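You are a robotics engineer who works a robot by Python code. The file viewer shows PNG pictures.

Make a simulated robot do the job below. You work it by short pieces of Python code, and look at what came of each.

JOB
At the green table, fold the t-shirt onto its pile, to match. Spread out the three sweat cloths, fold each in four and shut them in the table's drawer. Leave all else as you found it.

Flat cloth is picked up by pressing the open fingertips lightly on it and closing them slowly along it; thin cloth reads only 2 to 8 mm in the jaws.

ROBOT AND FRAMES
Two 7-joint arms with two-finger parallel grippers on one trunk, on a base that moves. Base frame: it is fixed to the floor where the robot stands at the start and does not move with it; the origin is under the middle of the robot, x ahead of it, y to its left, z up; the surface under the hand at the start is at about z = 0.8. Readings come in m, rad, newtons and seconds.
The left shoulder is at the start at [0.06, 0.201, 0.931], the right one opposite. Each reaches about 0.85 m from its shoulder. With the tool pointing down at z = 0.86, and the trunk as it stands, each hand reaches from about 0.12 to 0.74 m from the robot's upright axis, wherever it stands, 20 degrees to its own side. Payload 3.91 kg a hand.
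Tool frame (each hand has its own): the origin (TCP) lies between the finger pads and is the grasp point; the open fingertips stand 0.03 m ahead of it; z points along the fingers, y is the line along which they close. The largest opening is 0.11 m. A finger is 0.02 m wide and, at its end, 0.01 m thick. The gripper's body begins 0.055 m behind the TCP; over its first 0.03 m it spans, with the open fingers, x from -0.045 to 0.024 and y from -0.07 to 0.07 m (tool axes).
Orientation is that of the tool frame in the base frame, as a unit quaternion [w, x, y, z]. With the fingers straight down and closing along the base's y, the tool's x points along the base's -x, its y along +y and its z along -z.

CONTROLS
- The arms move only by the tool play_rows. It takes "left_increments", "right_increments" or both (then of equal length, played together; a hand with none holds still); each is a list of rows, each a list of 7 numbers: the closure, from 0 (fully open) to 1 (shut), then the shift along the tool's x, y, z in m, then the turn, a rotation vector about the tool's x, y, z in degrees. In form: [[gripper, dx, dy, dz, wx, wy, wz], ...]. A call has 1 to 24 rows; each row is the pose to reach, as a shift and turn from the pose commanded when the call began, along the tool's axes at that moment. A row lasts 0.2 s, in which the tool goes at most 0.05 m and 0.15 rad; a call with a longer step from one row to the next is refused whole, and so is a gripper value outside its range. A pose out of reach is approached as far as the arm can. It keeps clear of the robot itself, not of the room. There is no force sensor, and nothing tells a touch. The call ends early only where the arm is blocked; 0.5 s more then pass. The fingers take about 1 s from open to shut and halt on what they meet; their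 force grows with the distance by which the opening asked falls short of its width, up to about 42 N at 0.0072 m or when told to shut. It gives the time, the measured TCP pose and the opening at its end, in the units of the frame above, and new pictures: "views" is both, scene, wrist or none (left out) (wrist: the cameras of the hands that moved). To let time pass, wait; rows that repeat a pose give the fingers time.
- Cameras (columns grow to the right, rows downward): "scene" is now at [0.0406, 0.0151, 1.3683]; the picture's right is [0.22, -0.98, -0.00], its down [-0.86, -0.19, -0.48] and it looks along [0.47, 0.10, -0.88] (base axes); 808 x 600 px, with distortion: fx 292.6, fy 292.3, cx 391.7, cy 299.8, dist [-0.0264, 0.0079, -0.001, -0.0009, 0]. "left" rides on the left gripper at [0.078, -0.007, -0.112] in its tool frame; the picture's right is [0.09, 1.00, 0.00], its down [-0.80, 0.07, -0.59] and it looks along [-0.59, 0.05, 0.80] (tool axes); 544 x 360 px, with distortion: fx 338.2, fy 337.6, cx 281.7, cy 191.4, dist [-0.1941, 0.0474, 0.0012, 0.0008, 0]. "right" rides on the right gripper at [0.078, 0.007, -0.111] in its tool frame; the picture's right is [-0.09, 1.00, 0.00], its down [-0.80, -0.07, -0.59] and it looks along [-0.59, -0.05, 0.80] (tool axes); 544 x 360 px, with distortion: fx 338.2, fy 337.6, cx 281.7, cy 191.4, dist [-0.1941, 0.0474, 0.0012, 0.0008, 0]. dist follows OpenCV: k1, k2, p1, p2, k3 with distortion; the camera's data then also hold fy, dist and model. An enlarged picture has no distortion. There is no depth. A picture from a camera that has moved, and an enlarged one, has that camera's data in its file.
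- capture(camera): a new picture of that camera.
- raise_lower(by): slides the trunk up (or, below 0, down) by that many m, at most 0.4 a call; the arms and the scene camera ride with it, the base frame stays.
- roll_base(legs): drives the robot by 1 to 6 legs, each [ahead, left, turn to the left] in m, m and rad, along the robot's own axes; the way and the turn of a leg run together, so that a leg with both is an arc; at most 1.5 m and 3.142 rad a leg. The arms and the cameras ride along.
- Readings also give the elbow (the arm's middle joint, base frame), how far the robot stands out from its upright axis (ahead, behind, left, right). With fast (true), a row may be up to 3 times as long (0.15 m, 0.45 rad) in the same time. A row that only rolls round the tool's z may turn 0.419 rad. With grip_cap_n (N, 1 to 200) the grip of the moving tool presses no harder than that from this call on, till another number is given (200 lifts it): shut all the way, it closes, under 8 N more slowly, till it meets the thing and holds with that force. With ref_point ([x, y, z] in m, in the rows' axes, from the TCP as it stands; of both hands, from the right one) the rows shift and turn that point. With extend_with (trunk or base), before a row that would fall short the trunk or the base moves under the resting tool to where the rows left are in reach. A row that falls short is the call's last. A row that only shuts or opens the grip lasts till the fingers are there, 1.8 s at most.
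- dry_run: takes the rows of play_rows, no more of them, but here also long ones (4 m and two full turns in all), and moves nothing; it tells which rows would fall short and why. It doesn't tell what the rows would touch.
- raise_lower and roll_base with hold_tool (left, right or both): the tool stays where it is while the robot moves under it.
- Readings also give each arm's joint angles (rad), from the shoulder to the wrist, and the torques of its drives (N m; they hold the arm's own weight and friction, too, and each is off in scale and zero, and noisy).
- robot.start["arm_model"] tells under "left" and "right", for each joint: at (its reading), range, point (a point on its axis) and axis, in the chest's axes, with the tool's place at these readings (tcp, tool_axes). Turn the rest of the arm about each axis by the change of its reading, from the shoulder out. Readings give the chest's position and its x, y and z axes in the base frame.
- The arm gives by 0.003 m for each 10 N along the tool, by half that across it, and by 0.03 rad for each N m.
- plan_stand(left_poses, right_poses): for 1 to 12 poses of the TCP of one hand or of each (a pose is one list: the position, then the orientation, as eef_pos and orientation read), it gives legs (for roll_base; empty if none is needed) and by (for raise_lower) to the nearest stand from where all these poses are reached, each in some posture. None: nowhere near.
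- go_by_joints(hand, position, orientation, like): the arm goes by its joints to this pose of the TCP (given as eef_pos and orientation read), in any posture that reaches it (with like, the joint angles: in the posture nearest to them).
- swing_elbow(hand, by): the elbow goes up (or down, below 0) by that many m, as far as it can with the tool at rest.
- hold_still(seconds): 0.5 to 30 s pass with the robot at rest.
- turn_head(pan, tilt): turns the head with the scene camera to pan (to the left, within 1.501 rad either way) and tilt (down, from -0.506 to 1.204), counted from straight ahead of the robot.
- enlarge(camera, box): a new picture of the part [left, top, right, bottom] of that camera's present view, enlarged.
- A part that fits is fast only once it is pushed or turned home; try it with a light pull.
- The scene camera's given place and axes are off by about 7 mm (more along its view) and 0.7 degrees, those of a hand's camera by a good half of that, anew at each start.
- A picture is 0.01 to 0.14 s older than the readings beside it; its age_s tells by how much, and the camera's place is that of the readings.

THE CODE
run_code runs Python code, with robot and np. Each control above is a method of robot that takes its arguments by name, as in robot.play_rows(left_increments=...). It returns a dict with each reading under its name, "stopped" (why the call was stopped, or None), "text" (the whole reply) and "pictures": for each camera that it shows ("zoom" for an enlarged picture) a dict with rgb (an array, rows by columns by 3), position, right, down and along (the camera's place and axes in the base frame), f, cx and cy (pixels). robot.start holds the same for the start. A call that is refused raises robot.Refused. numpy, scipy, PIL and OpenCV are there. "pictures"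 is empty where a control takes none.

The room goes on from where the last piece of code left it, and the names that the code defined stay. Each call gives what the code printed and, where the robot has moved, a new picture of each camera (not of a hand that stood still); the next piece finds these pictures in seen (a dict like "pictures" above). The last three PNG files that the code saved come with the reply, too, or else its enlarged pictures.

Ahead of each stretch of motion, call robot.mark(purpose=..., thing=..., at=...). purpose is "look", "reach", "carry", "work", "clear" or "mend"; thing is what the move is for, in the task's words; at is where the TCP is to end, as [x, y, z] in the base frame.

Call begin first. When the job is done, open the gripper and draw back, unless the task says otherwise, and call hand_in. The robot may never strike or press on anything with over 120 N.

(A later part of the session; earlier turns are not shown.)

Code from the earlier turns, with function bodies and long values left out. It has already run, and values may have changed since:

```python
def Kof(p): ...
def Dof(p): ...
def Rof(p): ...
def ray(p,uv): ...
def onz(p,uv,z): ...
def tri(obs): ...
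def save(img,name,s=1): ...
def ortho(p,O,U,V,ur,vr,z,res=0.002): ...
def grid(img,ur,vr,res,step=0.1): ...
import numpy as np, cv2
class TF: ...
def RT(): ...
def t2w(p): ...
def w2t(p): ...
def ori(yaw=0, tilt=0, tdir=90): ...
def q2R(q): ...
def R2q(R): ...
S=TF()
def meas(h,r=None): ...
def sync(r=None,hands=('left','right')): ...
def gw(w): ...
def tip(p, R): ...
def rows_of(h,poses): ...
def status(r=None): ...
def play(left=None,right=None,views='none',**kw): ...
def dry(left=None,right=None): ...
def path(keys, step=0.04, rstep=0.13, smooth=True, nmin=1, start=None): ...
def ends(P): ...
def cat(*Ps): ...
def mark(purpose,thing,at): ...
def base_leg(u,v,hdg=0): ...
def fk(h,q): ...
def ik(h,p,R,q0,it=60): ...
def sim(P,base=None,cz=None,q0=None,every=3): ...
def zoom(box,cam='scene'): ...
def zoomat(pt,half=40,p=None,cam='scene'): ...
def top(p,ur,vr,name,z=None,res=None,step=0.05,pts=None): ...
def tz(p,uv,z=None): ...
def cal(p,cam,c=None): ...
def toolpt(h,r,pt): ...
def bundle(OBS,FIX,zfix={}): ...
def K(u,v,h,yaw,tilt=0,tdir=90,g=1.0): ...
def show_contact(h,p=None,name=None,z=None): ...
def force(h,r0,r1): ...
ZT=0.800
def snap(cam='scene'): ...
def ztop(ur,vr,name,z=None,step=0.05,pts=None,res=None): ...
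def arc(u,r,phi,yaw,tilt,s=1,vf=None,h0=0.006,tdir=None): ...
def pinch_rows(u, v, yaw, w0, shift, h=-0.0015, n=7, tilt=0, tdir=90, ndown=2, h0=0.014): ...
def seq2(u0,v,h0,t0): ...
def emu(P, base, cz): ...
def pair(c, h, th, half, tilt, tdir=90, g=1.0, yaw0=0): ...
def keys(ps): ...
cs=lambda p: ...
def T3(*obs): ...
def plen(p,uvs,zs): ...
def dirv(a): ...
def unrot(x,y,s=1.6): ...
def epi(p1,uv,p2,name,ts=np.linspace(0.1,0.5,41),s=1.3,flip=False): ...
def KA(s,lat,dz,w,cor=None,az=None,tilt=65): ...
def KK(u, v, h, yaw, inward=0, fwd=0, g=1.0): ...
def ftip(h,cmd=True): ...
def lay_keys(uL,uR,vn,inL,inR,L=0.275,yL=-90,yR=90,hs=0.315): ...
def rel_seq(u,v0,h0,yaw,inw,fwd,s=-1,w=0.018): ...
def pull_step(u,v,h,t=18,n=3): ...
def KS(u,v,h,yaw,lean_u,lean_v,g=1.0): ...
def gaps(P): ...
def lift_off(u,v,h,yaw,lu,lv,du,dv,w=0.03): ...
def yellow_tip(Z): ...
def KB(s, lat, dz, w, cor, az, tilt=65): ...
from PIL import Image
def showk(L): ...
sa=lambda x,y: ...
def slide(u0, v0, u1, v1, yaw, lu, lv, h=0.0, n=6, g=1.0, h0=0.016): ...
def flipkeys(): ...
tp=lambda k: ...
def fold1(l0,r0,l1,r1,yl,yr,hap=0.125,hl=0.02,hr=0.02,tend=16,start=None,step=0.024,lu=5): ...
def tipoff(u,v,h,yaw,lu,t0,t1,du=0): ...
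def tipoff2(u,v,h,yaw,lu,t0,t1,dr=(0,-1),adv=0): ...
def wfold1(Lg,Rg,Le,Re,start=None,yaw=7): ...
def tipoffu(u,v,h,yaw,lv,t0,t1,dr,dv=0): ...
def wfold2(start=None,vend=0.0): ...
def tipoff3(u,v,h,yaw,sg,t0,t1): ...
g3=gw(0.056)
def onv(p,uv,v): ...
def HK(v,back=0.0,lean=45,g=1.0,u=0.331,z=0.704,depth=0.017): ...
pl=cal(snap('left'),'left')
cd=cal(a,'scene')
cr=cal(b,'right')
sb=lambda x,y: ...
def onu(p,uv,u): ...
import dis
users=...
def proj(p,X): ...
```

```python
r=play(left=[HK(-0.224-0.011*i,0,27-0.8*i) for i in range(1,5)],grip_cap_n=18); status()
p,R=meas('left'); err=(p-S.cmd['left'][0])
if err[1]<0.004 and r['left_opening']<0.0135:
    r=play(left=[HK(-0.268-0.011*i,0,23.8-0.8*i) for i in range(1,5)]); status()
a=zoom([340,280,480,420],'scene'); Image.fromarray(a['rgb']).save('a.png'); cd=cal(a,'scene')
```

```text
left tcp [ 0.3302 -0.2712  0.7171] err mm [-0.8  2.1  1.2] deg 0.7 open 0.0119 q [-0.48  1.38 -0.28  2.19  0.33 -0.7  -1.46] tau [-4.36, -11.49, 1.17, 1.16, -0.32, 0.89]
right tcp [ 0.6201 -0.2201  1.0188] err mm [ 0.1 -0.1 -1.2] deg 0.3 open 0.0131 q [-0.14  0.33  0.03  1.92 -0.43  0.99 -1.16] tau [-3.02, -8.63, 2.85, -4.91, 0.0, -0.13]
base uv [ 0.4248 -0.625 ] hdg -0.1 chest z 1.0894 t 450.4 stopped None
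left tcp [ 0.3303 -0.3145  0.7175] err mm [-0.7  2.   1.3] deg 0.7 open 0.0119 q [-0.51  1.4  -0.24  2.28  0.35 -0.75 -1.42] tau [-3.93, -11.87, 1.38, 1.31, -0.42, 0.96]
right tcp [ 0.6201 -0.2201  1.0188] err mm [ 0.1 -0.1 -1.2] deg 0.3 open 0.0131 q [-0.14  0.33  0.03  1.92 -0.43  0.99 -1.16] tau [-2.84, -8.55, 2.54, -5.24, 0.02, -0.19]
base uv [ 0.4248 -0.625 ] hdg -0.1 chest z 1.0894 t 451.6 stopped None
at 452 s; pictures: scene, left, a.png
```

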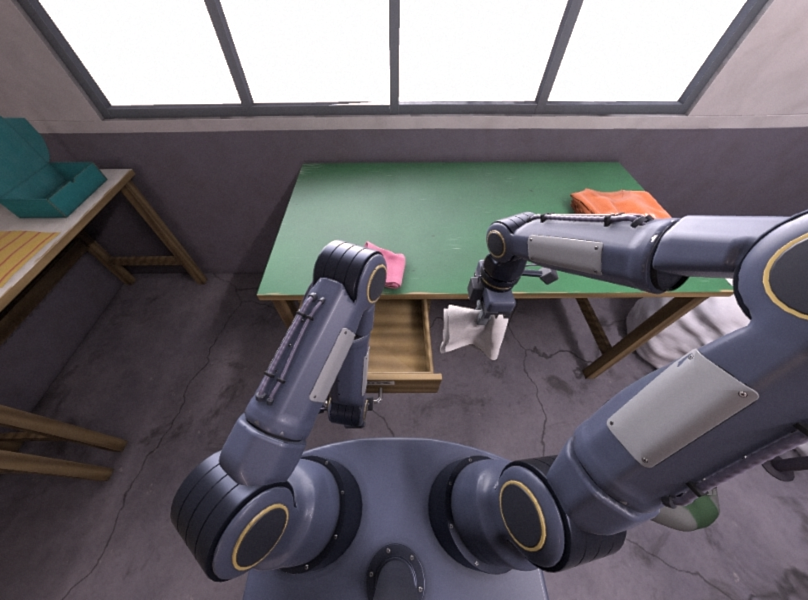

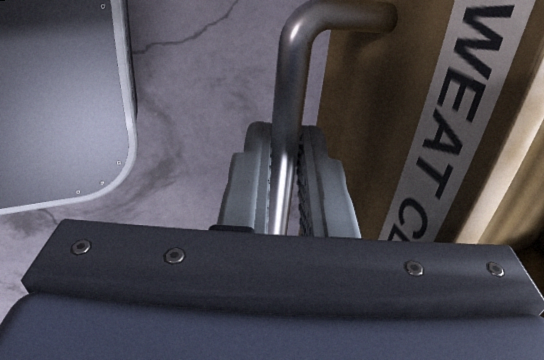

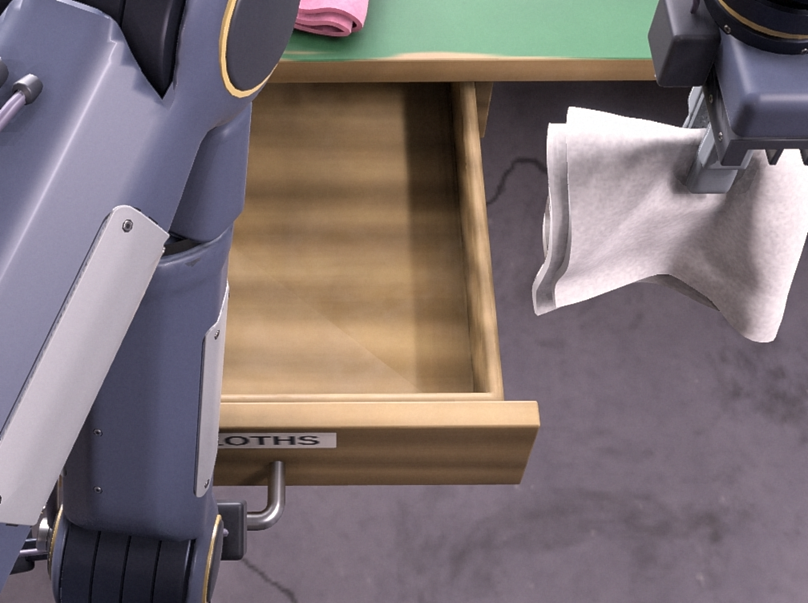

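```python
rows=[HK(-0.312-0.009*i,0,20.6-1.1*i) for i in range(1,5)]
d=dry(left=rows)
if 'every row is in reach' in d['text']:
    r=play(left=rows); status()
a=zoom([340,280,480,420],'scene'); Image.fromarray(a['rgb']).save('a.png'); cd=cal(a,'scene')
```

```text
left hand would fall short: row 4 (row 4: the arm would meet the robot's body; short by 0.005 m and 0.017 rad; the last pose is in reach with the trunk moved by -0.05 m; with extend_with the robot looks for a place from which the rows are in reach)
at 452 s; pictures: scene, a.png
```

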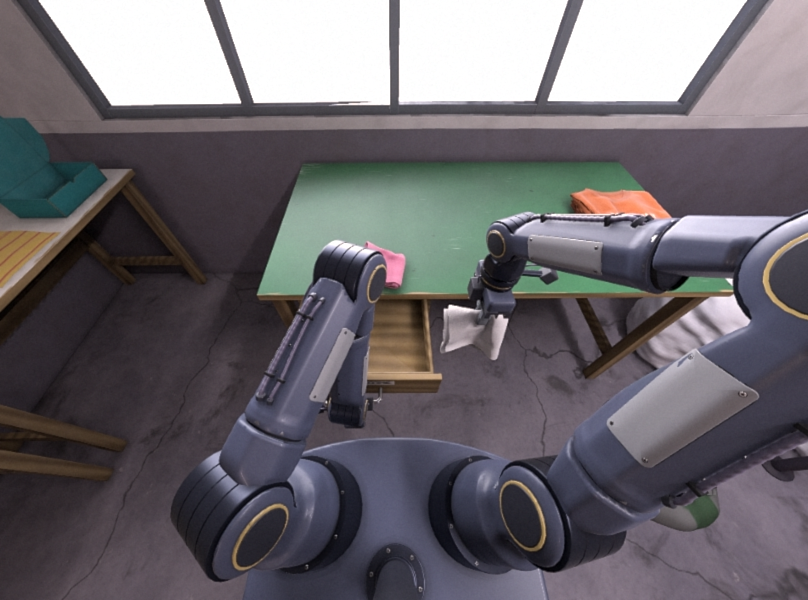

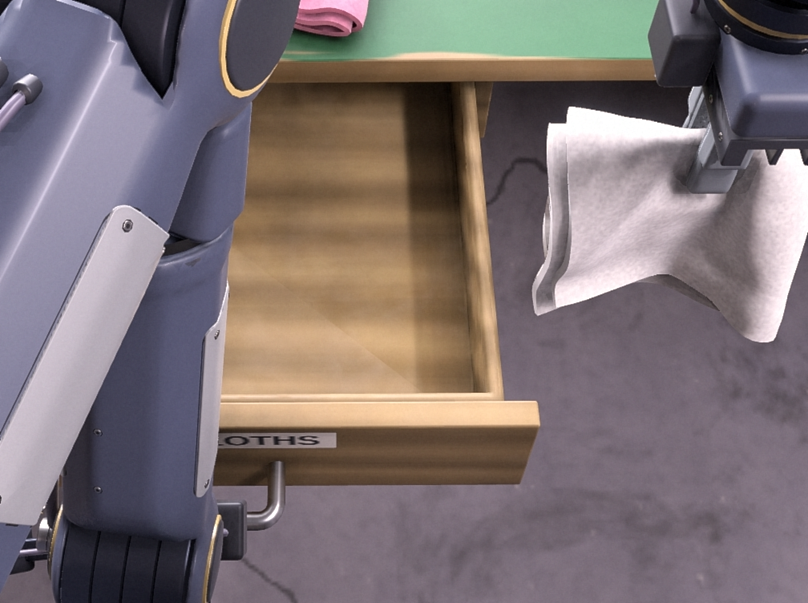

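```python
r=play(left=rows[:3]); status()
vb=-0.339
A={'left':[HK(vb,0,17.3,gw(0.018)),HK(vb,0.003,17.0,gw(0.028)),HK(vb+0.002,0.014,16,gw(0.030)),HK(vb+0.008,0.034,15,gw(0.030))]}
A['right']=[S.cmd['right']+(1.0,)]*4
B=path({'left':[KK(0.325,-0.32,0.0,-86,0,12,gw(0.034)),KK(0.24,-0.23,0.08,-55,6,10,gw(0.045)),KK(0.11,-0.05,0.12,0,10,14,g3)],
        'right':[KK(0.61,-0.215,0.185,84,0,0),KK(0.52,-0.18,0.15,50,0,2),KK(0.345,-0.115,0.065,0,0,4)]},step=0.04,start=ends(A))
P=cat(A,B); d=dry(**P); print(gaps(P)); sim(P,every=6)
```

```text
left tcp [ 0.3302 -0.3285  0.7178] err mm [-0.8 14.4  1.4] deg 2.0 open 0.0119 q [-0.52  1.41 -0.22  2.31  0.36 -0.75 -1.4 ] tau [-3.55, -3.34, 7.3, 11.47, -1.32, 5.6]
right tcp [ 0.62   -0.2189  1.0184] err mm [-0.   1.1 -1.6] deg 0.3 open 0.0131 q [-0.14  0.32  0.03  1.93 -0.43  0.99 -1.16] tau [-3.48, -9.39, 2.03, -4.43, 0.07, -0.17]
base uv [ 0.4248 -0.6245] hdg -0.1 chest z 1.0893 t 452.7 stopped None
every row is in reach
[0.433 0.432 0.425 0.412 0.384 0.357 0.338 0.323 0.31  0.299 0.289 0.28  0.272 0.265 0.259 0.255 0.252 0.25 ]
left 0 [ 0.331 -0.343  0.716] [-0.53  1.42 -0.21  2.31  0.36 -0.73 -1.4 ] elbow [ 0.37 -0.28  1.2 ] 
left 6 [ 0.315 -0.313  0.852] [-0.73  0.82 -0.45  2.41  0.53 -0.1  -1.53] elbow [ 0.3  -0.38  1.36] 
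left 12 [ 0.193 -0.182  0.928] [-0.54  0.64 -0.86  2.    0.6   0.53 -1.34] elbow [ 0.23 -0.39  1.38] 
left 17 [ 0.105 -0.057  0.949] [-0.28  0.87 -0.94  1.44  0.78  0.91 -0.84] elbow [ 0.22 -0.32  1.32] 
right 0 [ 0.62 -0.22  1.02] [-0.13  0.33  0.03  1.92 -0.43  0.99 -1.17] elbow [ 0.72 -0.46  1.4 ] 
right 6 [ 0.599 -0.21   1.01 ] [-0.2   0.38 -0.    1.9  -0.42  0.96 -0.89] elbow [ 0.71 -0.44  1.39] 
right 12 [ 0.468 -0.162  0.957] [-0.51  0.75 -0.13  1.69 -0.33  0.84  0.04] elbow [ 0.61 -0.37  1.36] 
right 17 [ 0.345 -0.117  0.895] [-0.69  1.14 -0.24  1.3  -0.15  0.86  0.67] elbow [ 0.49 -0.33  1.29]
at 453 s; pictures: scene, left
```

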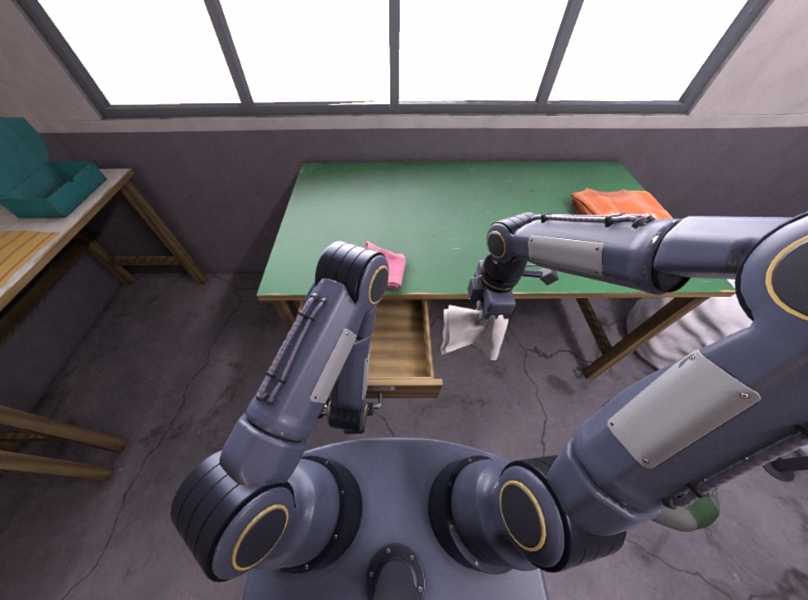

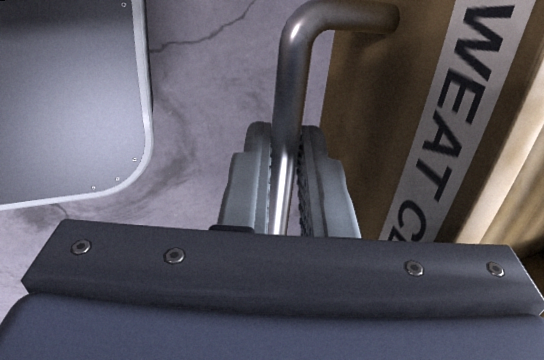

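```python
vb=-0.3235
A={'left':[HK(vb,0,18.5,1.0),HK(vb,0,18.5,gw(0.018)),HK(vb,0.003,18,gw(0.028)),HK(vb+0.002,0.014,17,gw(0.030)),HK(vb+0.007,0.034,16,gw(0.030))]}
A['right']=[S.cmd['right']+(1.0,)]*5
B=path({'left':[KK(0.325,-0.312,0.0,-86,0,13,gw(0.034)),KK(0.24,-0.23,0.08,-55,6,10,gw(0.045)),KK(0.11,-0.05,0.12,0,10,14,g3)],
        'right':[KK(0.61,-0.215,0.185,84,0,0),KK(0.52,-0.18,0.15,50,0,2),KK(0.345,-0.115,0.065,0,0,4)]},step=0.04,start=ends(A))
P=cat(A,B); d=dry(**P)
if 'every row is in reach' in d['text']:
    mark('carry','white sweat cloth',[0.345,-0.117,ZT+0.095])
    r=play(**P); status()
    a=zoom([300,270,460,410],'scene'); Image.fromarray(a['rgb']).save('a.png'); cd=cal(a,'scene')
```

```text
every row is in reach
left tcp [ 0.1046 -0.0562  0.949 ] err mm [-0.2  1.   0.3] deg 0.4 open 0.0575 q [-0.27  0.86 -0.93  1.44  0.75  0.9  -0.83] tau [-5.74, -14.97, -2.05, -7.44, 0.33, 0.12]
right tcp [ 0.345  -0.1167  0.8949] err mm [-0.   0.4 -0. ] deg 0.2 open 0.0125 q [-0.7   1.14 -0.24  1.3  -0.15  0.86  0.67] tau [-5.32, -17.07, 0.53, -4.97, 0.1, -0.2]
base uv [ 0.4248 -0.625 ] hdg -0.1 chest z 1.0896 t 459.5 stopped None
at 460 s; pictures: scene, right, left, a.png
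```

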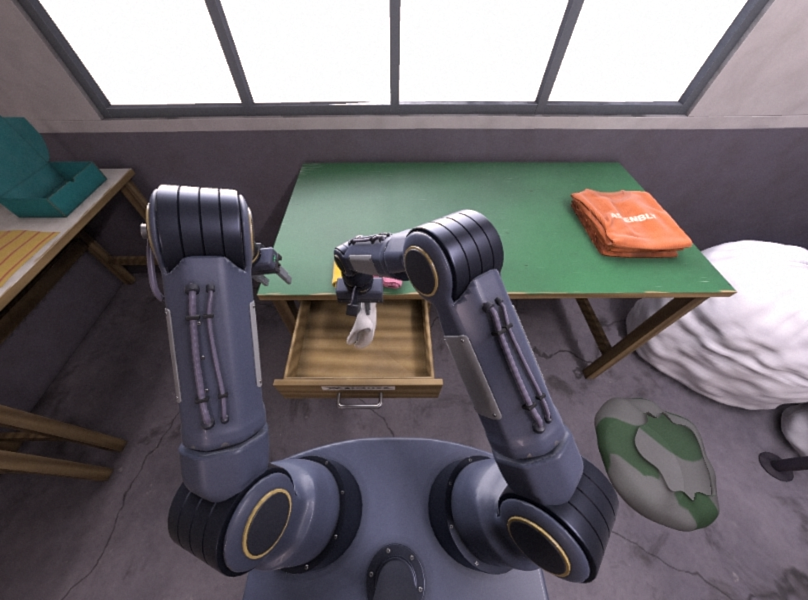

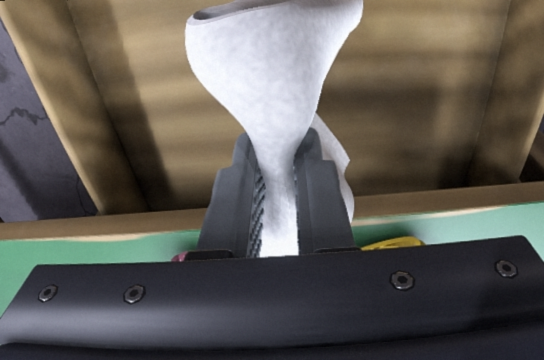

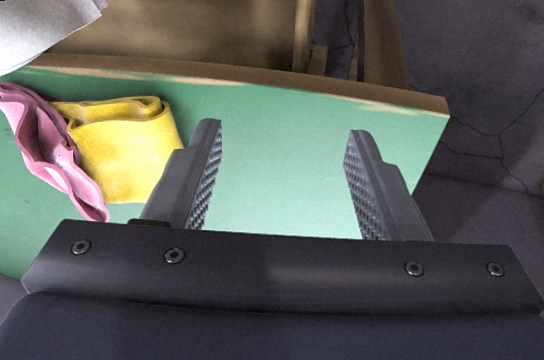

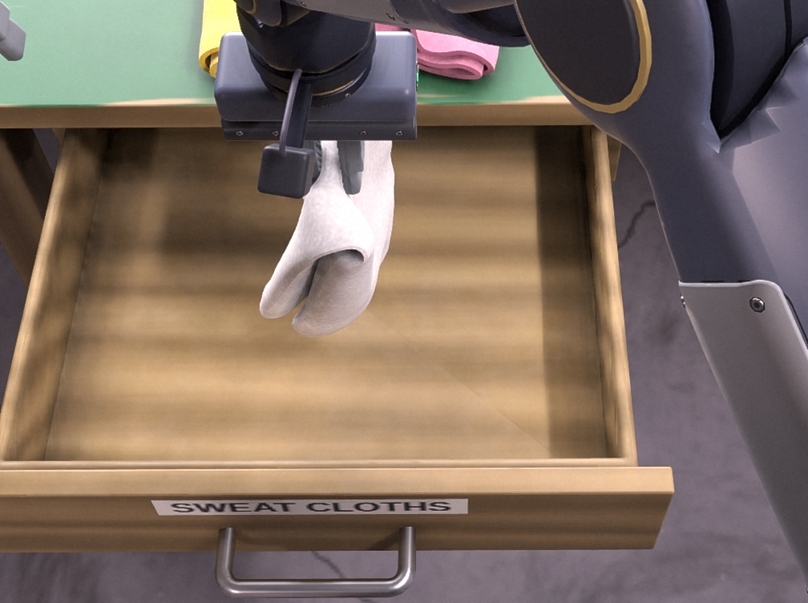

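```python
for z in (0.67,0.68,0.69):
    print(z,[np.round(tz(cd,uv,z)[:2],4) for uv in [(47,458),(110,129),(607,457),(581,127)]])
print('top',[np.round(tz(cd,uv,0.7596)[:2],4) for uv in [(8,460),(80,129),(622,458),(593,127)]])
print('label',onv(cd,(152,499),-0.287),onv(cd,(467,499),-0.287), tz(cd,(467,499),0.761))
pr=cal(snap('right'),'right')
for z in (0.67,0.68,0.69): print(z,[np.round(tz(pr,uv,z)[:2],4) for uv in [(505,30),(470,175),(90,55),(140,190)]])
b=zoom([0,0,200,230],'left'); Image.fromarray(b['rgb']).resize((1088,int(b['rgb'].shape[0]*2)),Image.BICUBIC).save('b.png'); cl_=cal(b,'left')
```

```text
0.67 [array([ 0.1275, -0.2218]), array([0.125 , 0.0743]), array([ 0.5307, -0.2232]), array([0.5311, 0.0737])]
0.68 [array([ 0.131 , -0.2259]), array([0.1285, 0.0668]), array([ 0.5295, -0.2273]), array([0.5298, 0.0662])]
0.69 [array([ 0.1344, -0.23  ]), array([0.1319, 0.0593]), array([ 0.5282, -0.2313]), array([0.5286, 0.0587])]
top [array([ 0.1334, -0.2596]), array([0.1328, 0.0071]), array([ 0.5292, -0.2604]), array([0.5292, 0.0063])]
label [ 0.2308 -0.287   0.7627] [ 0.4291 -0.287   0.76  ] [ 0.4291 -0.2874  0.761 ]
0.67 [array([ 0.1198, -0.1122]), array([0.1152, 0.0716]), array([ 0.5321, -0.1232]), array([0.5387, 0.0537])]
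0.68 [array([ 0.1266, -0.1148]), array([0.1221, 0.0632]), array([ 0.526 , -0.1256]), array([0.5324, 0.0459])]
0.69 [array([ 0.1334, -0.1175]), array([0.1291, 0.0548]), array([ 0.5199, -0.1279]), array([0.5261, 0.038 ])]
at 462 s; pictures: b.png
```

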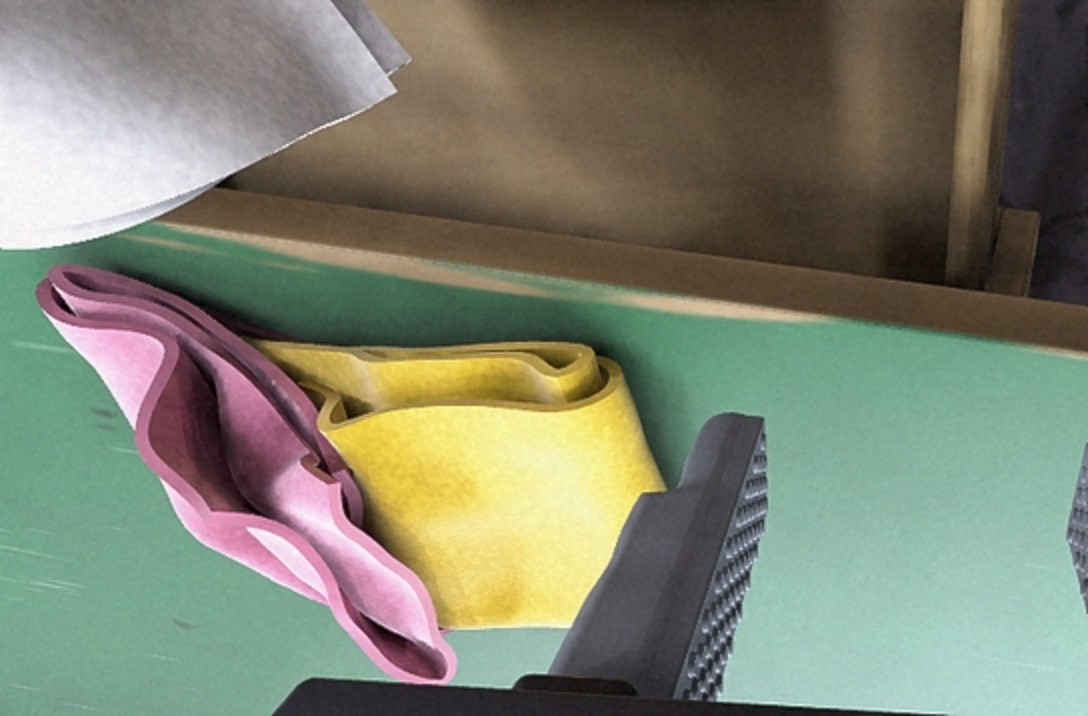

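```python
KZ=lambda u,v,z,yaw,lu,lv,g=1.0:KK(u,v,z-ZT,yaw,lu,lv,g)
P=path({'right':[KZ(0.342,-0.103,0.835,0,-2,5),KZ(0.360,-0.090,0.783,0,-6,7),KZ(0.388,-0.050,0.748,0,-9,10),KZ(0.432,-0.038,0.724,0,-10,12),KZ(0.477,-0.037,0.712,0,-10,12)]},step=0.02)
d=dry(**P)
if 'every row is in reach' in d['text']:
    mark('carry','white sweat cloth',[0.482,-0.043,0.741])
    r=play(**P); status()
    a=zoom([300,270,460,410],'scene'); Image.fromarray(a['rgb']).save('a.png'); cd=cal(a,'scene')
```

```text
every row is in reach
left tcp [ 0.1054 -0.0564  0.9499] err mm [0.6 0.8 1.2] deg 0.2 open 0.0554 q [-0.27  0.85 -0.92  1.45  0.76  0.9  -0.84] tau [-5.62, -14.95, -2.17, -7.5, 0.32, 0.09]
right tcp [ 0.4822 -0.043   0.7401] err mm [-0.   0.1 -0.8] deg 0.3 open 0.0124 q [-0.2   1.31 -0.13  1.31 -0.2   0.36  0.3 ] tau [-6.77, -17.03, 1.53, -3.65, 0.02, -0.26]
base uv [ 0.4248 -0.625 ] hdg -0.1 chest z 1.0896 t 465.0 stopped None
at 465 s; pictures: scene, right, a.png
```

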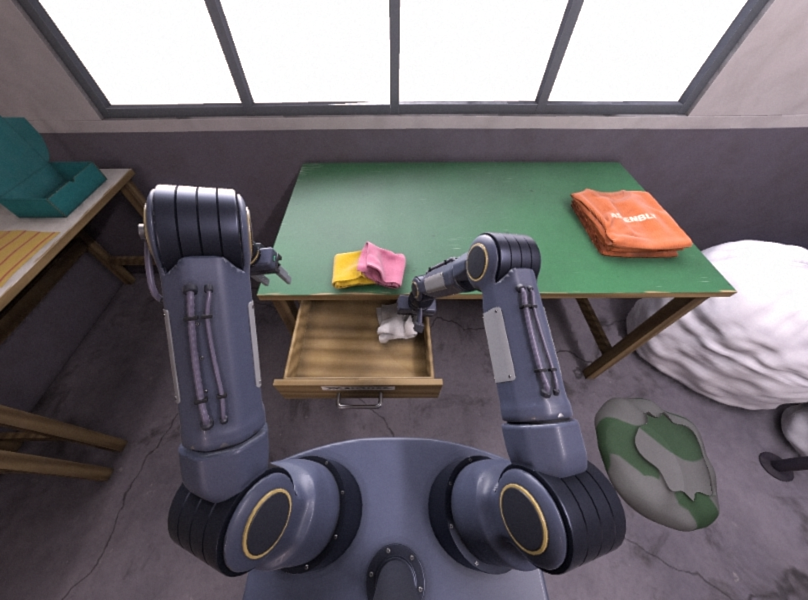

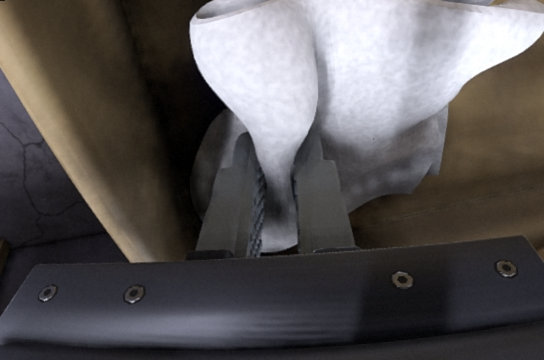

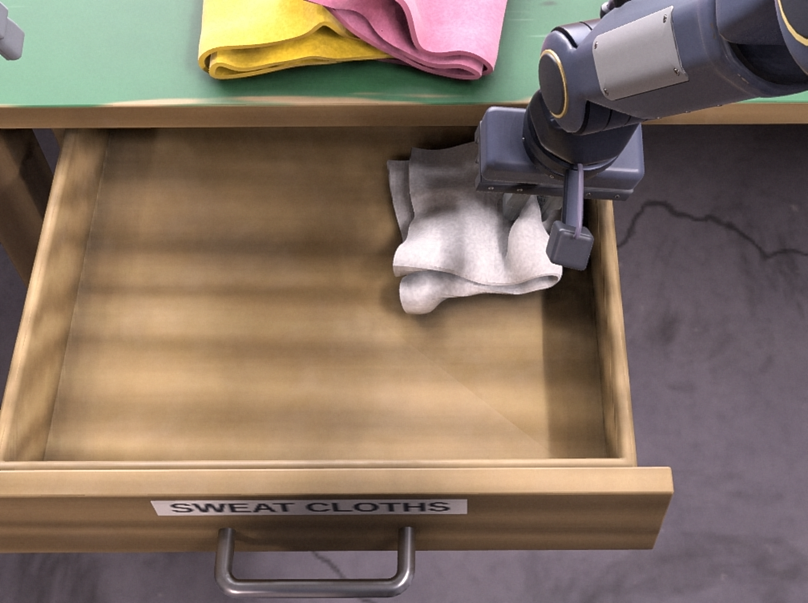

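```python
a=zoom([365,295,435,355],'scene'); Image.fromarray(a['rgb']).save('a.png'); cd=cal(a,'scene')
for uv in [(170,130),(170,430),(190,500),(700,430)]: print(uv,tz(cd,uv,0.695))
```

```text
(170, 130) [0.3693 0.0195 0.695 ]
(170, 430) [ 0.3726 -0.1001  0.695 ]
(190, 500) [ 0.3797 -0.1257  0.695 ]
(700, 430) [ 0.545  -0.1012  0.695 ]
at 465 s; pictures: a.png
```

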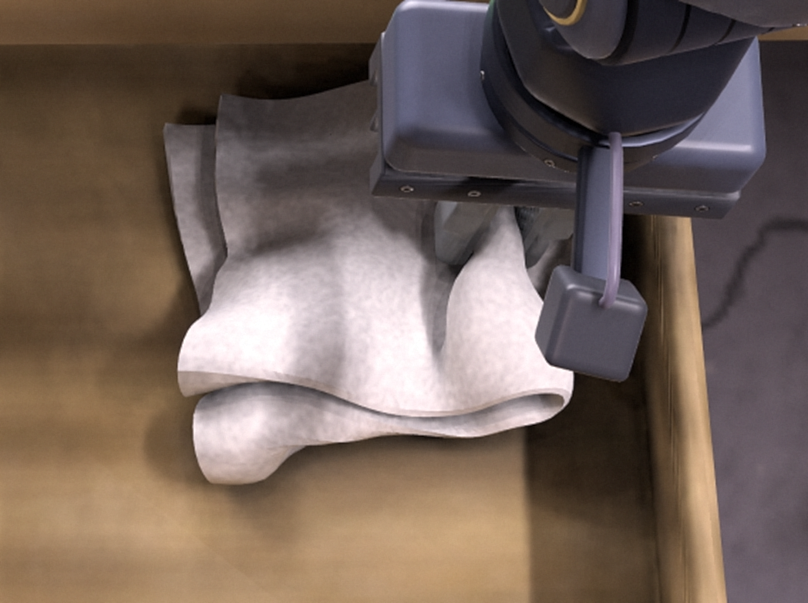

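```python
P=path({'right':[KZ(0.468,-0.058,0.75,0,-12,10),KZ(0.44,-0.092,0.795,0,-16,7),KZ(0.37,-0.100,0.835,0,-24,4),KZ(0.30,-0.098,0.838,0,-32,3)]},step=0.028)
d=dry(**P)
if 'every row is in reach' in d['text']:
    mark('mend','white sweat cloth',[0.316,-0.10,0.863])
    r=play(**P); status()
    a=zoom([300,280,420,370],'scene'); Image.fromarray(a['rgb']).save('a.png'); cd=cal(a,'scene')
```

```text
every row is in reach
left tcp [ 0.1051 -0.0564  0.9498] err mm [0.3 0.8 1.1] deg 0.2 open 0.0554 q [-0.27  0.85 -0.92  1.45  0.76  0.9  -0.84] tau [-5.63, -15.52, -1.94, -7.3, 0.34, 0.14]
right tcp [ 0.3157 -0.0998  0.8633] err mm [-0.2 -0.5 -0.1] deg 0.3 open 0.0124 q [-0.24  1.17  0.21  1.37 -0.01  0.51  0.29] tau [-6.5, -18.17, 4.42, -4.26, 0.38, -0.33]
base uv [ 0.4248 -0.625 ] hdg -0.1 chest z 1.0896 t 467.3 stopped None
at 468 s; pictures: scene, right, a.png
```

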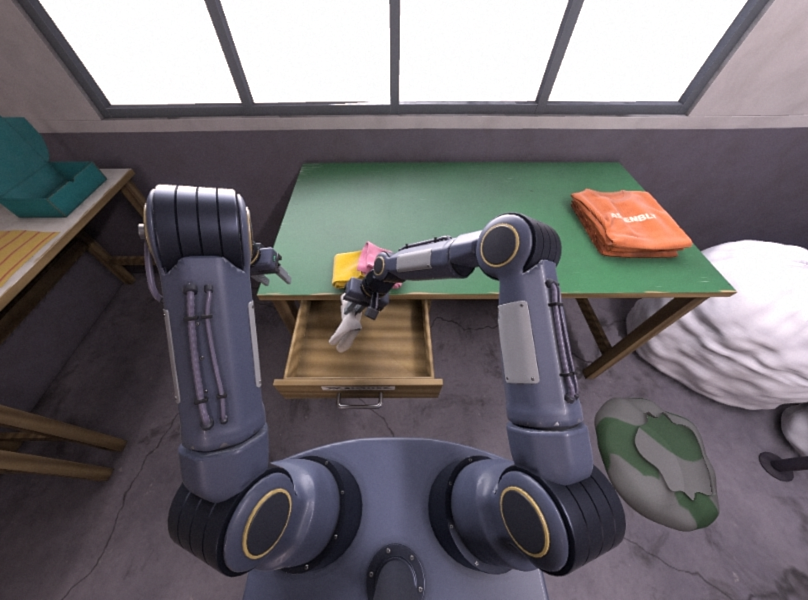

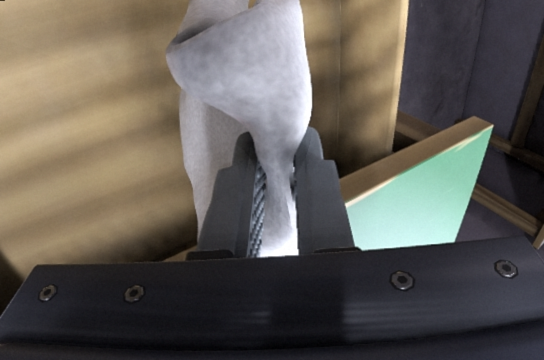

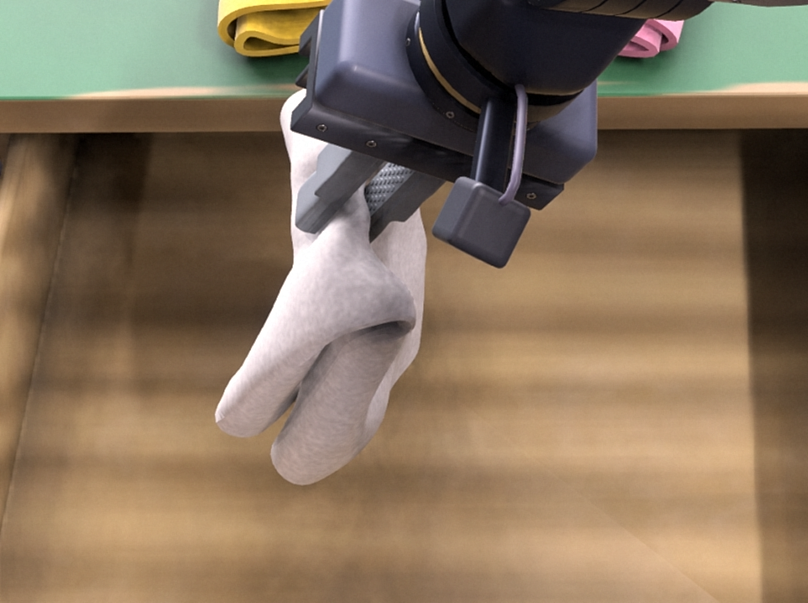

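```python
l=snap('left'); Image.fromarray(l['rgb']).resize((1088,720),Image.BICUBIC).save('b.png'); pl=cal(l,'left')
for uv in [(303,483),(228,432),(370,440),(420,350)]:
    print(uv,[np.round(tz(cd,uv,z),3) for z in (0.69,0.72,0.75)])
```

```text
(303, 483) [array([ 0.272, -0.149,  0.69 ]), array([ 0.278, -0.164,  0.72 ]), array([ 0.283, -0.179,  0.75 ])]
(228, 432) [array([ 0.233, -0.122,  0.69 ]), array([ 0.24 , -0.138,  0.72 ]), array([ 0.247, -0.154,  0.75 ])]
(370, 440) [array([ 0.303, -0.126,  0.69 ]), array([ 0.307, -0.142,  0.72 ]), array([ 0.311, -0.158,  0.75 ])]
(420, 350) [array([ 0.324, -0.076,  0.69 ]), array([ 0.327, -0.094,  0.72 ]), array([ 0.331, -0.112,  0.75 ])]
at 470 s; pictures: b.png
```

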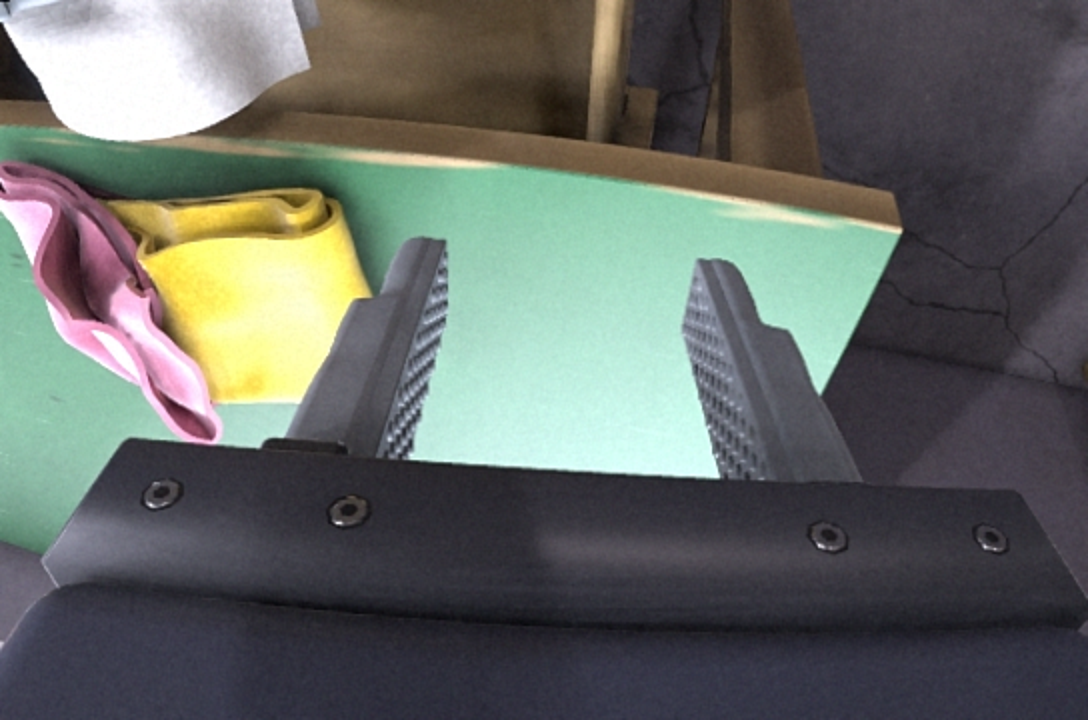

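```python
P=path({'right':[KZ(0.347,-0.096,0.818,0,-32,4),KZ(0.402,-0.090,0.79,0,-30,7),KZ(0.445,-0.064,0.756,2,-22,10),KZ(0.468,-0.042,0.728,3,-14,12),KZ(0.478,-0.036,0.712,3,-11,12)]},step=0.022)
d=dry(**P)
if 'every row is in reach' in d['text']:
    mark('carry','white sweat cloth',[0.483,-0.042,0.741])
    r=play(**P); status()
    a=zoom([365,295,435,355],'scene'); Image.fromarray(a['rgb']).save('a.png'); cd=cal(a,'scene')
```

```text
every row is in reach
left tcp [ 0.1054 -0.0565  0.95  ] err mm [0.6 0.7 1.3] deg 0.2 open 0.0554 q [-0.27  0.85 -0.92  1.45  0.76  0.9  -0.84] tau [-5.38, -15.16, -2.0, -7.52, 0.34, 0.15]
right tcp [ 0.4839 -0.0418  0.7408] err mm [ 0.2  0.3 -0. ] deg 0.3 open 0.0124 q [-0.18  1.31 -0.12  1.31 -0.17  0.35  0.19] tau [-6.39, -18.47, 1.18, -2.91, 0.08, -0.34]
base uv [ 0.4248 -0.625 ] hdg -0.1 chest z 1.0896 t 472.6 stopped None
at 473 s; pictures: scene, right, a.png
```

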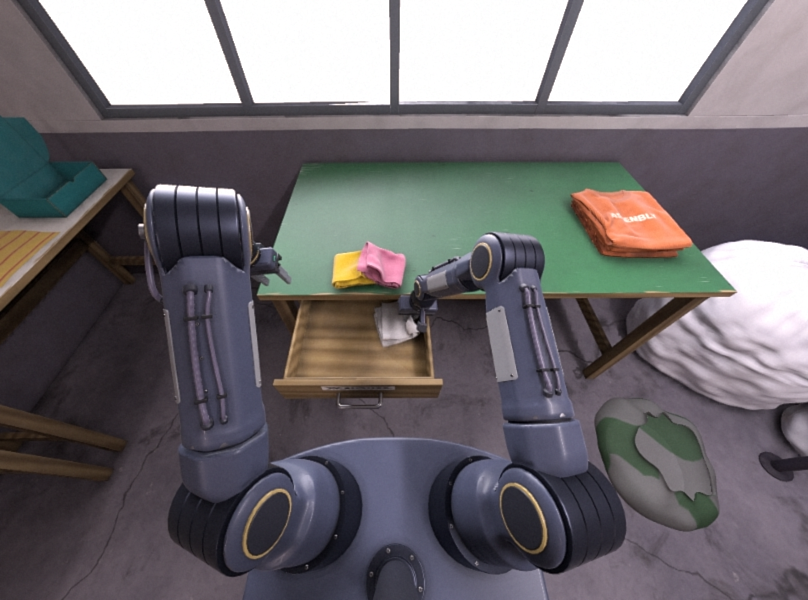

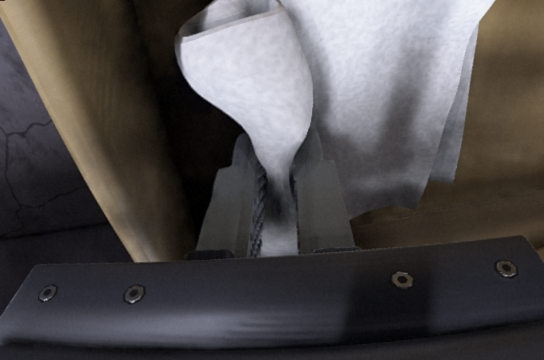

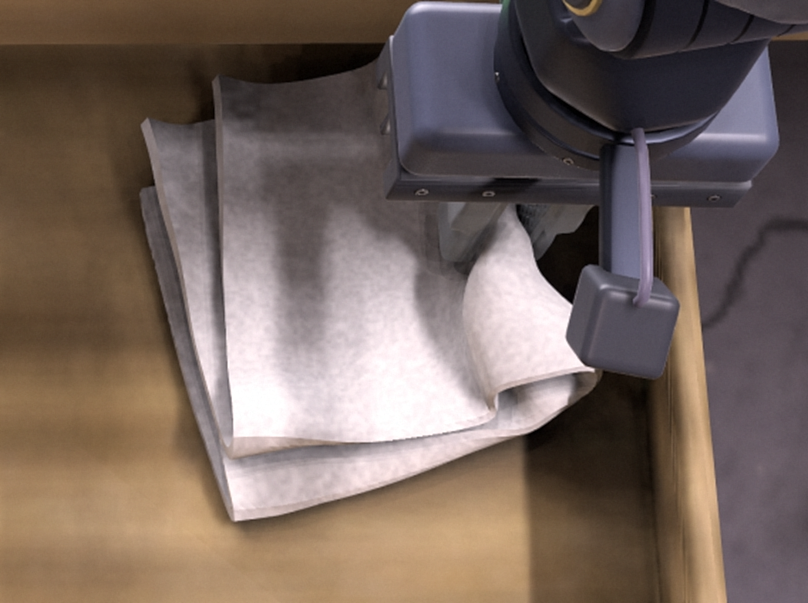

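```python
A={'right':[KZ(0.477,-0.040,0.711,7,-11,12,gw(0.016)),KZ(0.475,-0.042,0.712,8,-11,12,gw(0.024)),KZ(0.475,-0.043,0.718,8,-11,12,gw(0.027)),KZ(0.478,-0.046,0.735,8,-11,12,gw(0.027)),KZ(0.484,-0.05,0.765,7,-10,12,gw(0.028))]}
B=path({'right':[KZ(0.50,-0.052,0.84,2,-9,12,gw(0.04)),KK(0.52,-0.01,0.10,-6,-8,12,g3)]},step=0.04,start=ends(A))
P=cat(A,B); d=dry(**P)
if 'every row is in reach' in d['text']:
    mark('clear','white sweat cloth',[0.524,-0.016,ZT+0.13])
    r=play(**P); status()
    a=zoom([320,230,440,360],'scene'); Image.fromarray(a['rgb']).save('a.png'); cd=cal(a,'scene')
```

```text
every row is in reach
left tcp [ 0.1055 -0.0564  0.9499] err mm [0.7 0.8 1.2] deg 0.2 open 0.0554 q [-0.27  0.85 -0.92  1.45  0.76  0.9  -0.84] tau [-5.7, -14.99, -2.1, -7.52, 0.34, 0.14]
right tcp [ 0.5237 -0.0168  0.9278] err mm [-0.5 -0.6 -1.3] deg 0.4 open 0.0563 q [-0.28  0.94 -0.19  1.32 -0.12  0.73  0.3 ] tau [-6.16, -16.2, 1.36, -5.34, 0.03, -0.39]
base uv [ 0.4248 -0.625 ] hdg -0.1 chest z 1.0896 t 475.4 stopped None
at 475 s; pictures: scene, right, a.png
```

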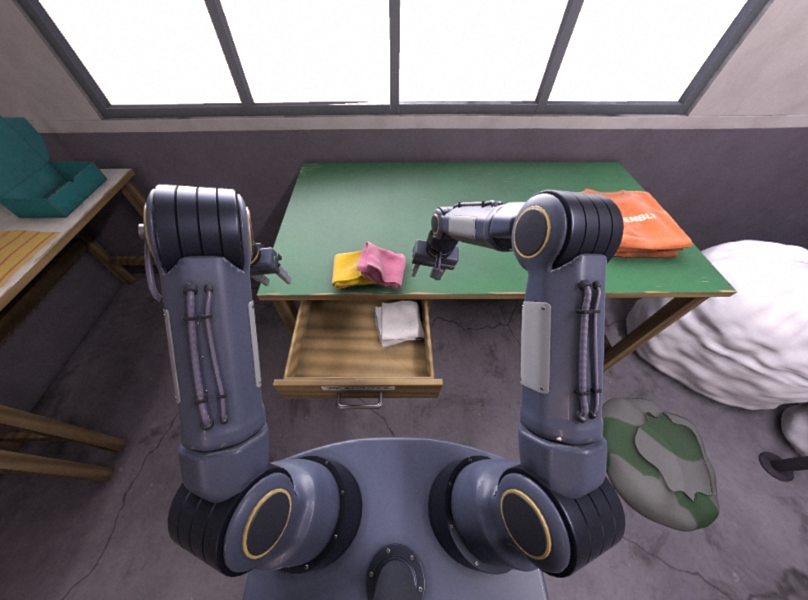

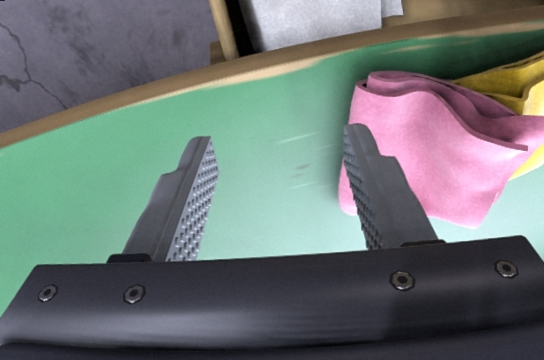

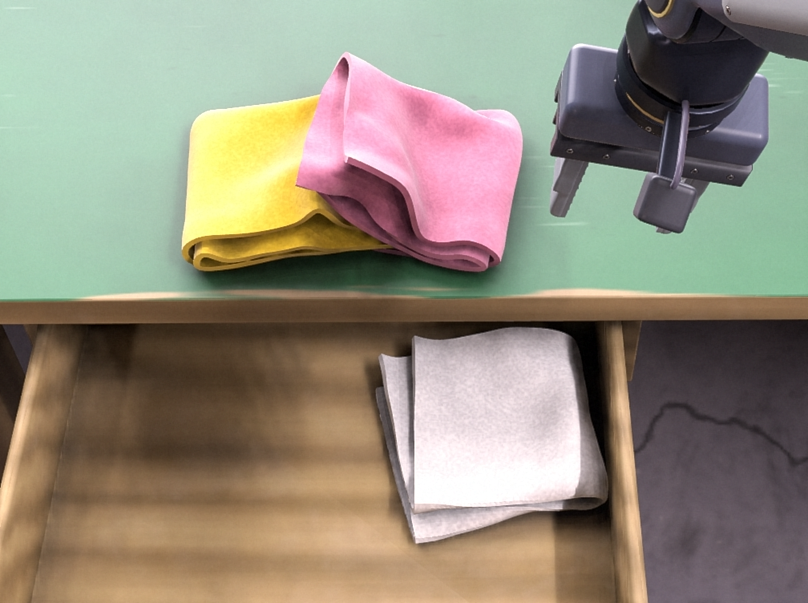

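```python
pr=cal(snap('right'),'right')
print('top corner',T3((cd,(346,156)),(pr,(527,148))))
print('arch',T3((cd,(400,182)),(pr,(462,122))))
print('far corner',T3((cd,(346,53)),(pr,(478,226))))
for uv in [(183,247),(188,180),(196,122),(503,252),(513,190),(522,135),(200,270),(480,270)]: print(uv,tz(cd,uv,0.813))
for uv in [(355,85),(346,150),(339,200)]: print('R',uv,tz(pr,uv,0.815))
for uv in [(377,390),(418,543),(607,500),(575,335),(414,337),(415,508)]: print('W',uv,tz(cd,uv,0.692))
```

```text
top corner (array([0.3487, 0.0531, 0.8813]), array([1.8, 1.7]))
arch (array([0.3835, 0.0507, 0.8511]), array([9.1, 8.5]))
far corner (array([0.3414, 0.174 , 0.8634]), array([1.6, 1.2]))
(183, 247) [0.2314 0.0343 0.813 ]
(188, 180) [0.2275 0.0977 0.813 ]
(196, 122) [0.2266 0.1568 0.813 ]
(503, 252) [0.4539 0.0281 0.813 ]
(513, 190) [0.4624 0.086  0.813 ]
(522, 135) [0.4706 0.1411 0.813 ]
(200, 270) [0.2455 0.0136 0.813 ]
(480, 270) [0.4377 0.0121 0.813 ]
R (355, 85) [0.4545 0.0184 0.815 ]
R (346, 150) [0.4627 0.0773 0.815 ]
R (339, 200) [0.4708 0.1382 0.815 ]
W (377, 390) [ 0.3612 -0.0047  0.692 ]
W (418, 543) [ 0.3938 -0.1327  0.692 ]
W (607, 500) [ 0.527  -0.0996  0.692 ]
W (575, 335) [0.5124 0.0455 0.692 ]
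W (414, 337) [0.3881 0.0445 0.692 ]
W (415, 508) [ 0.3913 -0.1052  0.692 ]
at 475 s; pictures: none, as the robot has not moved
```

```python
g4=gw(0.052)
P=path({'left':[KK(0.19,0.05,0.10,1,11,14,g4),KK(0.243,0.094,0.058,2,11,14,g4)],'right':[KK(0.48,0.05,0.095,-7,-10,14,g4),KK(0.448,0.084,0.065,-8,-10,15,g4)]},step=0.04)
d=dry(**P); print(gaps(P))
if 'every row is in reach' in d['text']:
    mark('reach','yellow and pink sweat cloths',[0.345,0.085,ZT+0.09])
    r=play(**P); status()
```

```text
every row is in reach
[0.383 0.35  0.316 0.279 0.242 0.205]
left tcp [0.2368 0.0883 0.8874] err mm [-0.5  1.4  0.8] deg 0.2 open 0.0565 q [-0.22  1.32 -0.86  0.76  0.79  1.03 -0.35] tau [-6.96, -20.72, -2.02, -8.25, 0.29, 0.07]
right tcp [0.4529 0.0763 0.8927] err mm [-0.3 -0.1 -0.8] deg 0.3 open 0.0517 q [-0.28  1.3  -0.16  0.74 -0.08  0.89  0.36] tau [-7.22, -20.32, 1.3, -5.79, 0.1, -0.34]
base uv [ 0.4248 -0.625 ] hdg -0.1 chest z 1.09 t 478.8 stopped None
at 479 s; pictures: scene, right, left
```

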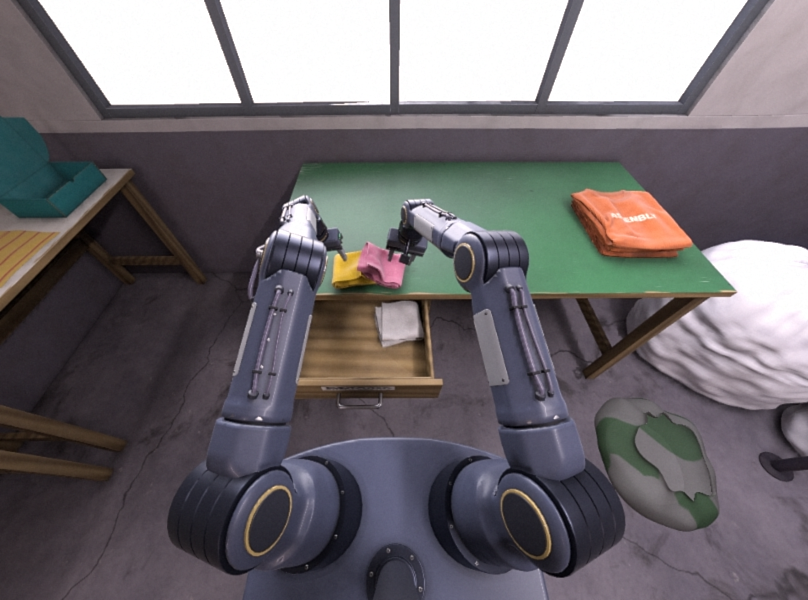

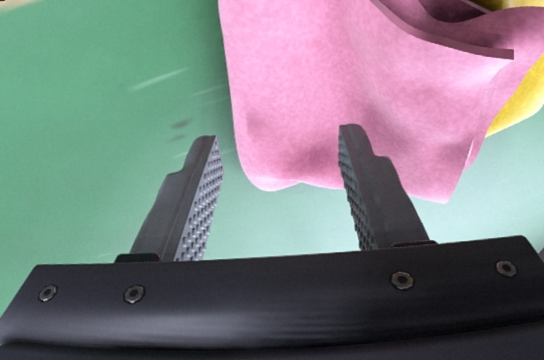

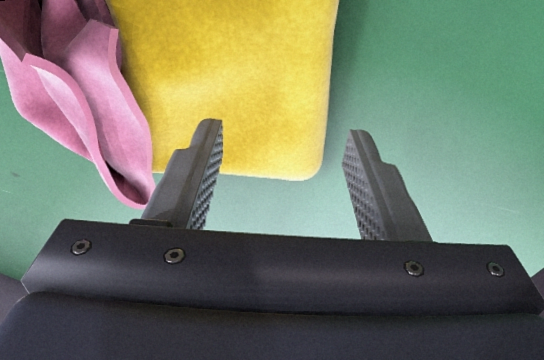

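```python
pl=cal(snap('left'),'left'); pr=cal(snap('right'),'right')
EL=np.array([tz(pl,uv,ZT+0.013) for uv in [(338,5),(330,85),(322,160)]]); ER=np.array([tz(pr,uv,ZT+0.014) for uv in [(218,5),(230,90),(241,165)]])
print(np.round(EL,4),np.round(ER,4))
ul=np.interp(0.098,EL[:,1],EL[:,0]); ur=np.interp(0.085,ER[:,1],ER[:,0]); print(ul,ur)
def pinch2(u,v,yaw,lu,lv,w0,sh,h,n=8,h0=0.04):
    out=[KK(u,v,(h0+h)/2,yaw,lu,lv,gw(w0)),KK(u,v,h+0.004,yaw,lu,lv,gw(w0)),KK(u,v,h,yaw,lu,lv,gw(w0))]
    for i in range(1,n+1):
        s=i/n; out.append(KK(u+sh[0]*s,v+sh[1]*s,h,yaw,lu,lv,gw(w0*(1-s))))
    return out+[out[-1]]
Lc=(ul-0.003+0.0255,0.099); Rc=(ur+0.003-0.0255,0.088)
A=path({'left':[KK(Lc[0],Lc[1],0.04,2,11,14,g4)],'right':[KK(Rc[0],Rc[1],0.045,-8,-10,15,g4)]},step=0.025)
B={'left':pinch2(Lc[0],Lc[1],2,11,14,0.052,(0.012,0.0004),0.0088),'right':pinch2(Rc[0],Rc[1],-8,-10,15,0.052,(-0.012,0.0017),0.0088,h0=0.045)}
C=path({'left':[KK(Lc[0]+0.003,0.099,0.035,2,14,14)],'right':[KK(Rc[0]-0.003,0.089,0.035,-8,-13,15)]},step=0.014,start=ends(B))
P=cat(A,B,C); d=dry(**P); print(gaps(P))
```

```text
[[0.2309 0.0437 0.813 ]
 [0.2274 0.0874 0.813 ]
 [0.2226 0.144  0.813 ]] [[0.4549 0.0317 0.814 ]
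 [0.462  0.0774 0.814 ]
 [0.471  0.1336 0.814 ]]
0.2264771852914729 0.4632122182183049
every row is in reach
[0.192 0.192 0.192 0.192 0.189 0.186 0.183 0.18  0.177 0.174 0.171 0.168 0.168 0.177 0.186]
at 479 s; pictures: scene
```

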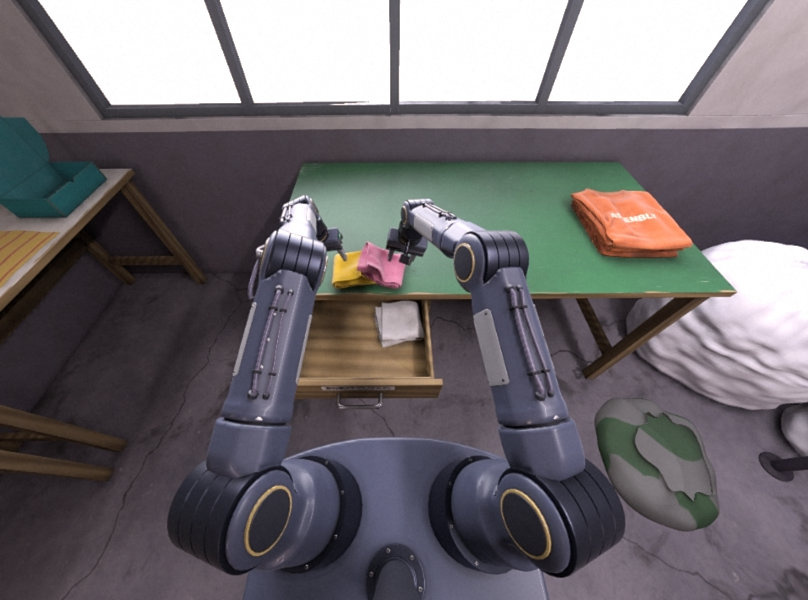

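```python
def pinch2(u,v,yaw,lu,lv,w0,sh,h,n=8,h0=0.04):
    out=[KK(u,v,(h0+h)/2,yaw,lu,lv,gw(w0)),KK(u,v,h+0.004,yaw,lu,lv,gw(w0)),KK(u,v,h,yaw,lu,lv,gw(w0))]
    for i in range(1,n+1):
        s=i/n; t=min(1,s/0.75); out.append(KK(u+sh[0]*t,v+sh[1]*t,h-0.0015*t,yaw,lu,lv,gw(w0*(1-s))))
    return out+[out[-1]]
B={'left':pinch2(Lc[0],Lc[1],2,11,14,0.052,(0.0145,0.0005),0.0088),'right':pinch2(Rc[0],Rc[1],-8,-10,15,0.052,(-0.0145,0.002),0.0088,h0=0.045)}
C=path({'left':[KK(Lc[0]+0.0135,0.0995,0.04,2,14,14)],'right':[KK(Rc[0]-0.0135,0.09,0.04,-8,-13,15)]},step=0.014,start=ends(B))
P=cat(A,B,C); d=dry(**P)
if 'every row is in reach' in d['text']:
    r=play(**P,grip_cap_n=22); status()
    a=zoom([315,225,425,305],'scene'); Image.fromarray(a['rgb']).save('a.png'); cd=cal(a,'scene')
```

```text
every row is in reach
left tcp [0.2546 0.0932 0.8688] err mm [-0.6  0.7  0.6] deg 0.2 open 0.0133 q [-0.2   1.36 -0.83  0.71  0.83  1.03 -0.35] tau [-7.47, -21.83, -1.9, -8.04, 0.42, 0.02]
right tcp [0.4333 0.083  0.8677] err mm [-0.7  0.6 -0.5] deg 0.3 open 0.0115 q [-0.26  1.39 -0.13  0.64 -0.06  0.89  0.34] tau [-7.38, -21.08, 0.63, -5.53, 0.2, -0.57]
base uv [ 0.4248 -0.625 ] hdg -0.1 chest z 1.0896 t 483.6 stopped None
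at 484 s; pictures: scene, right, left, a.png
```

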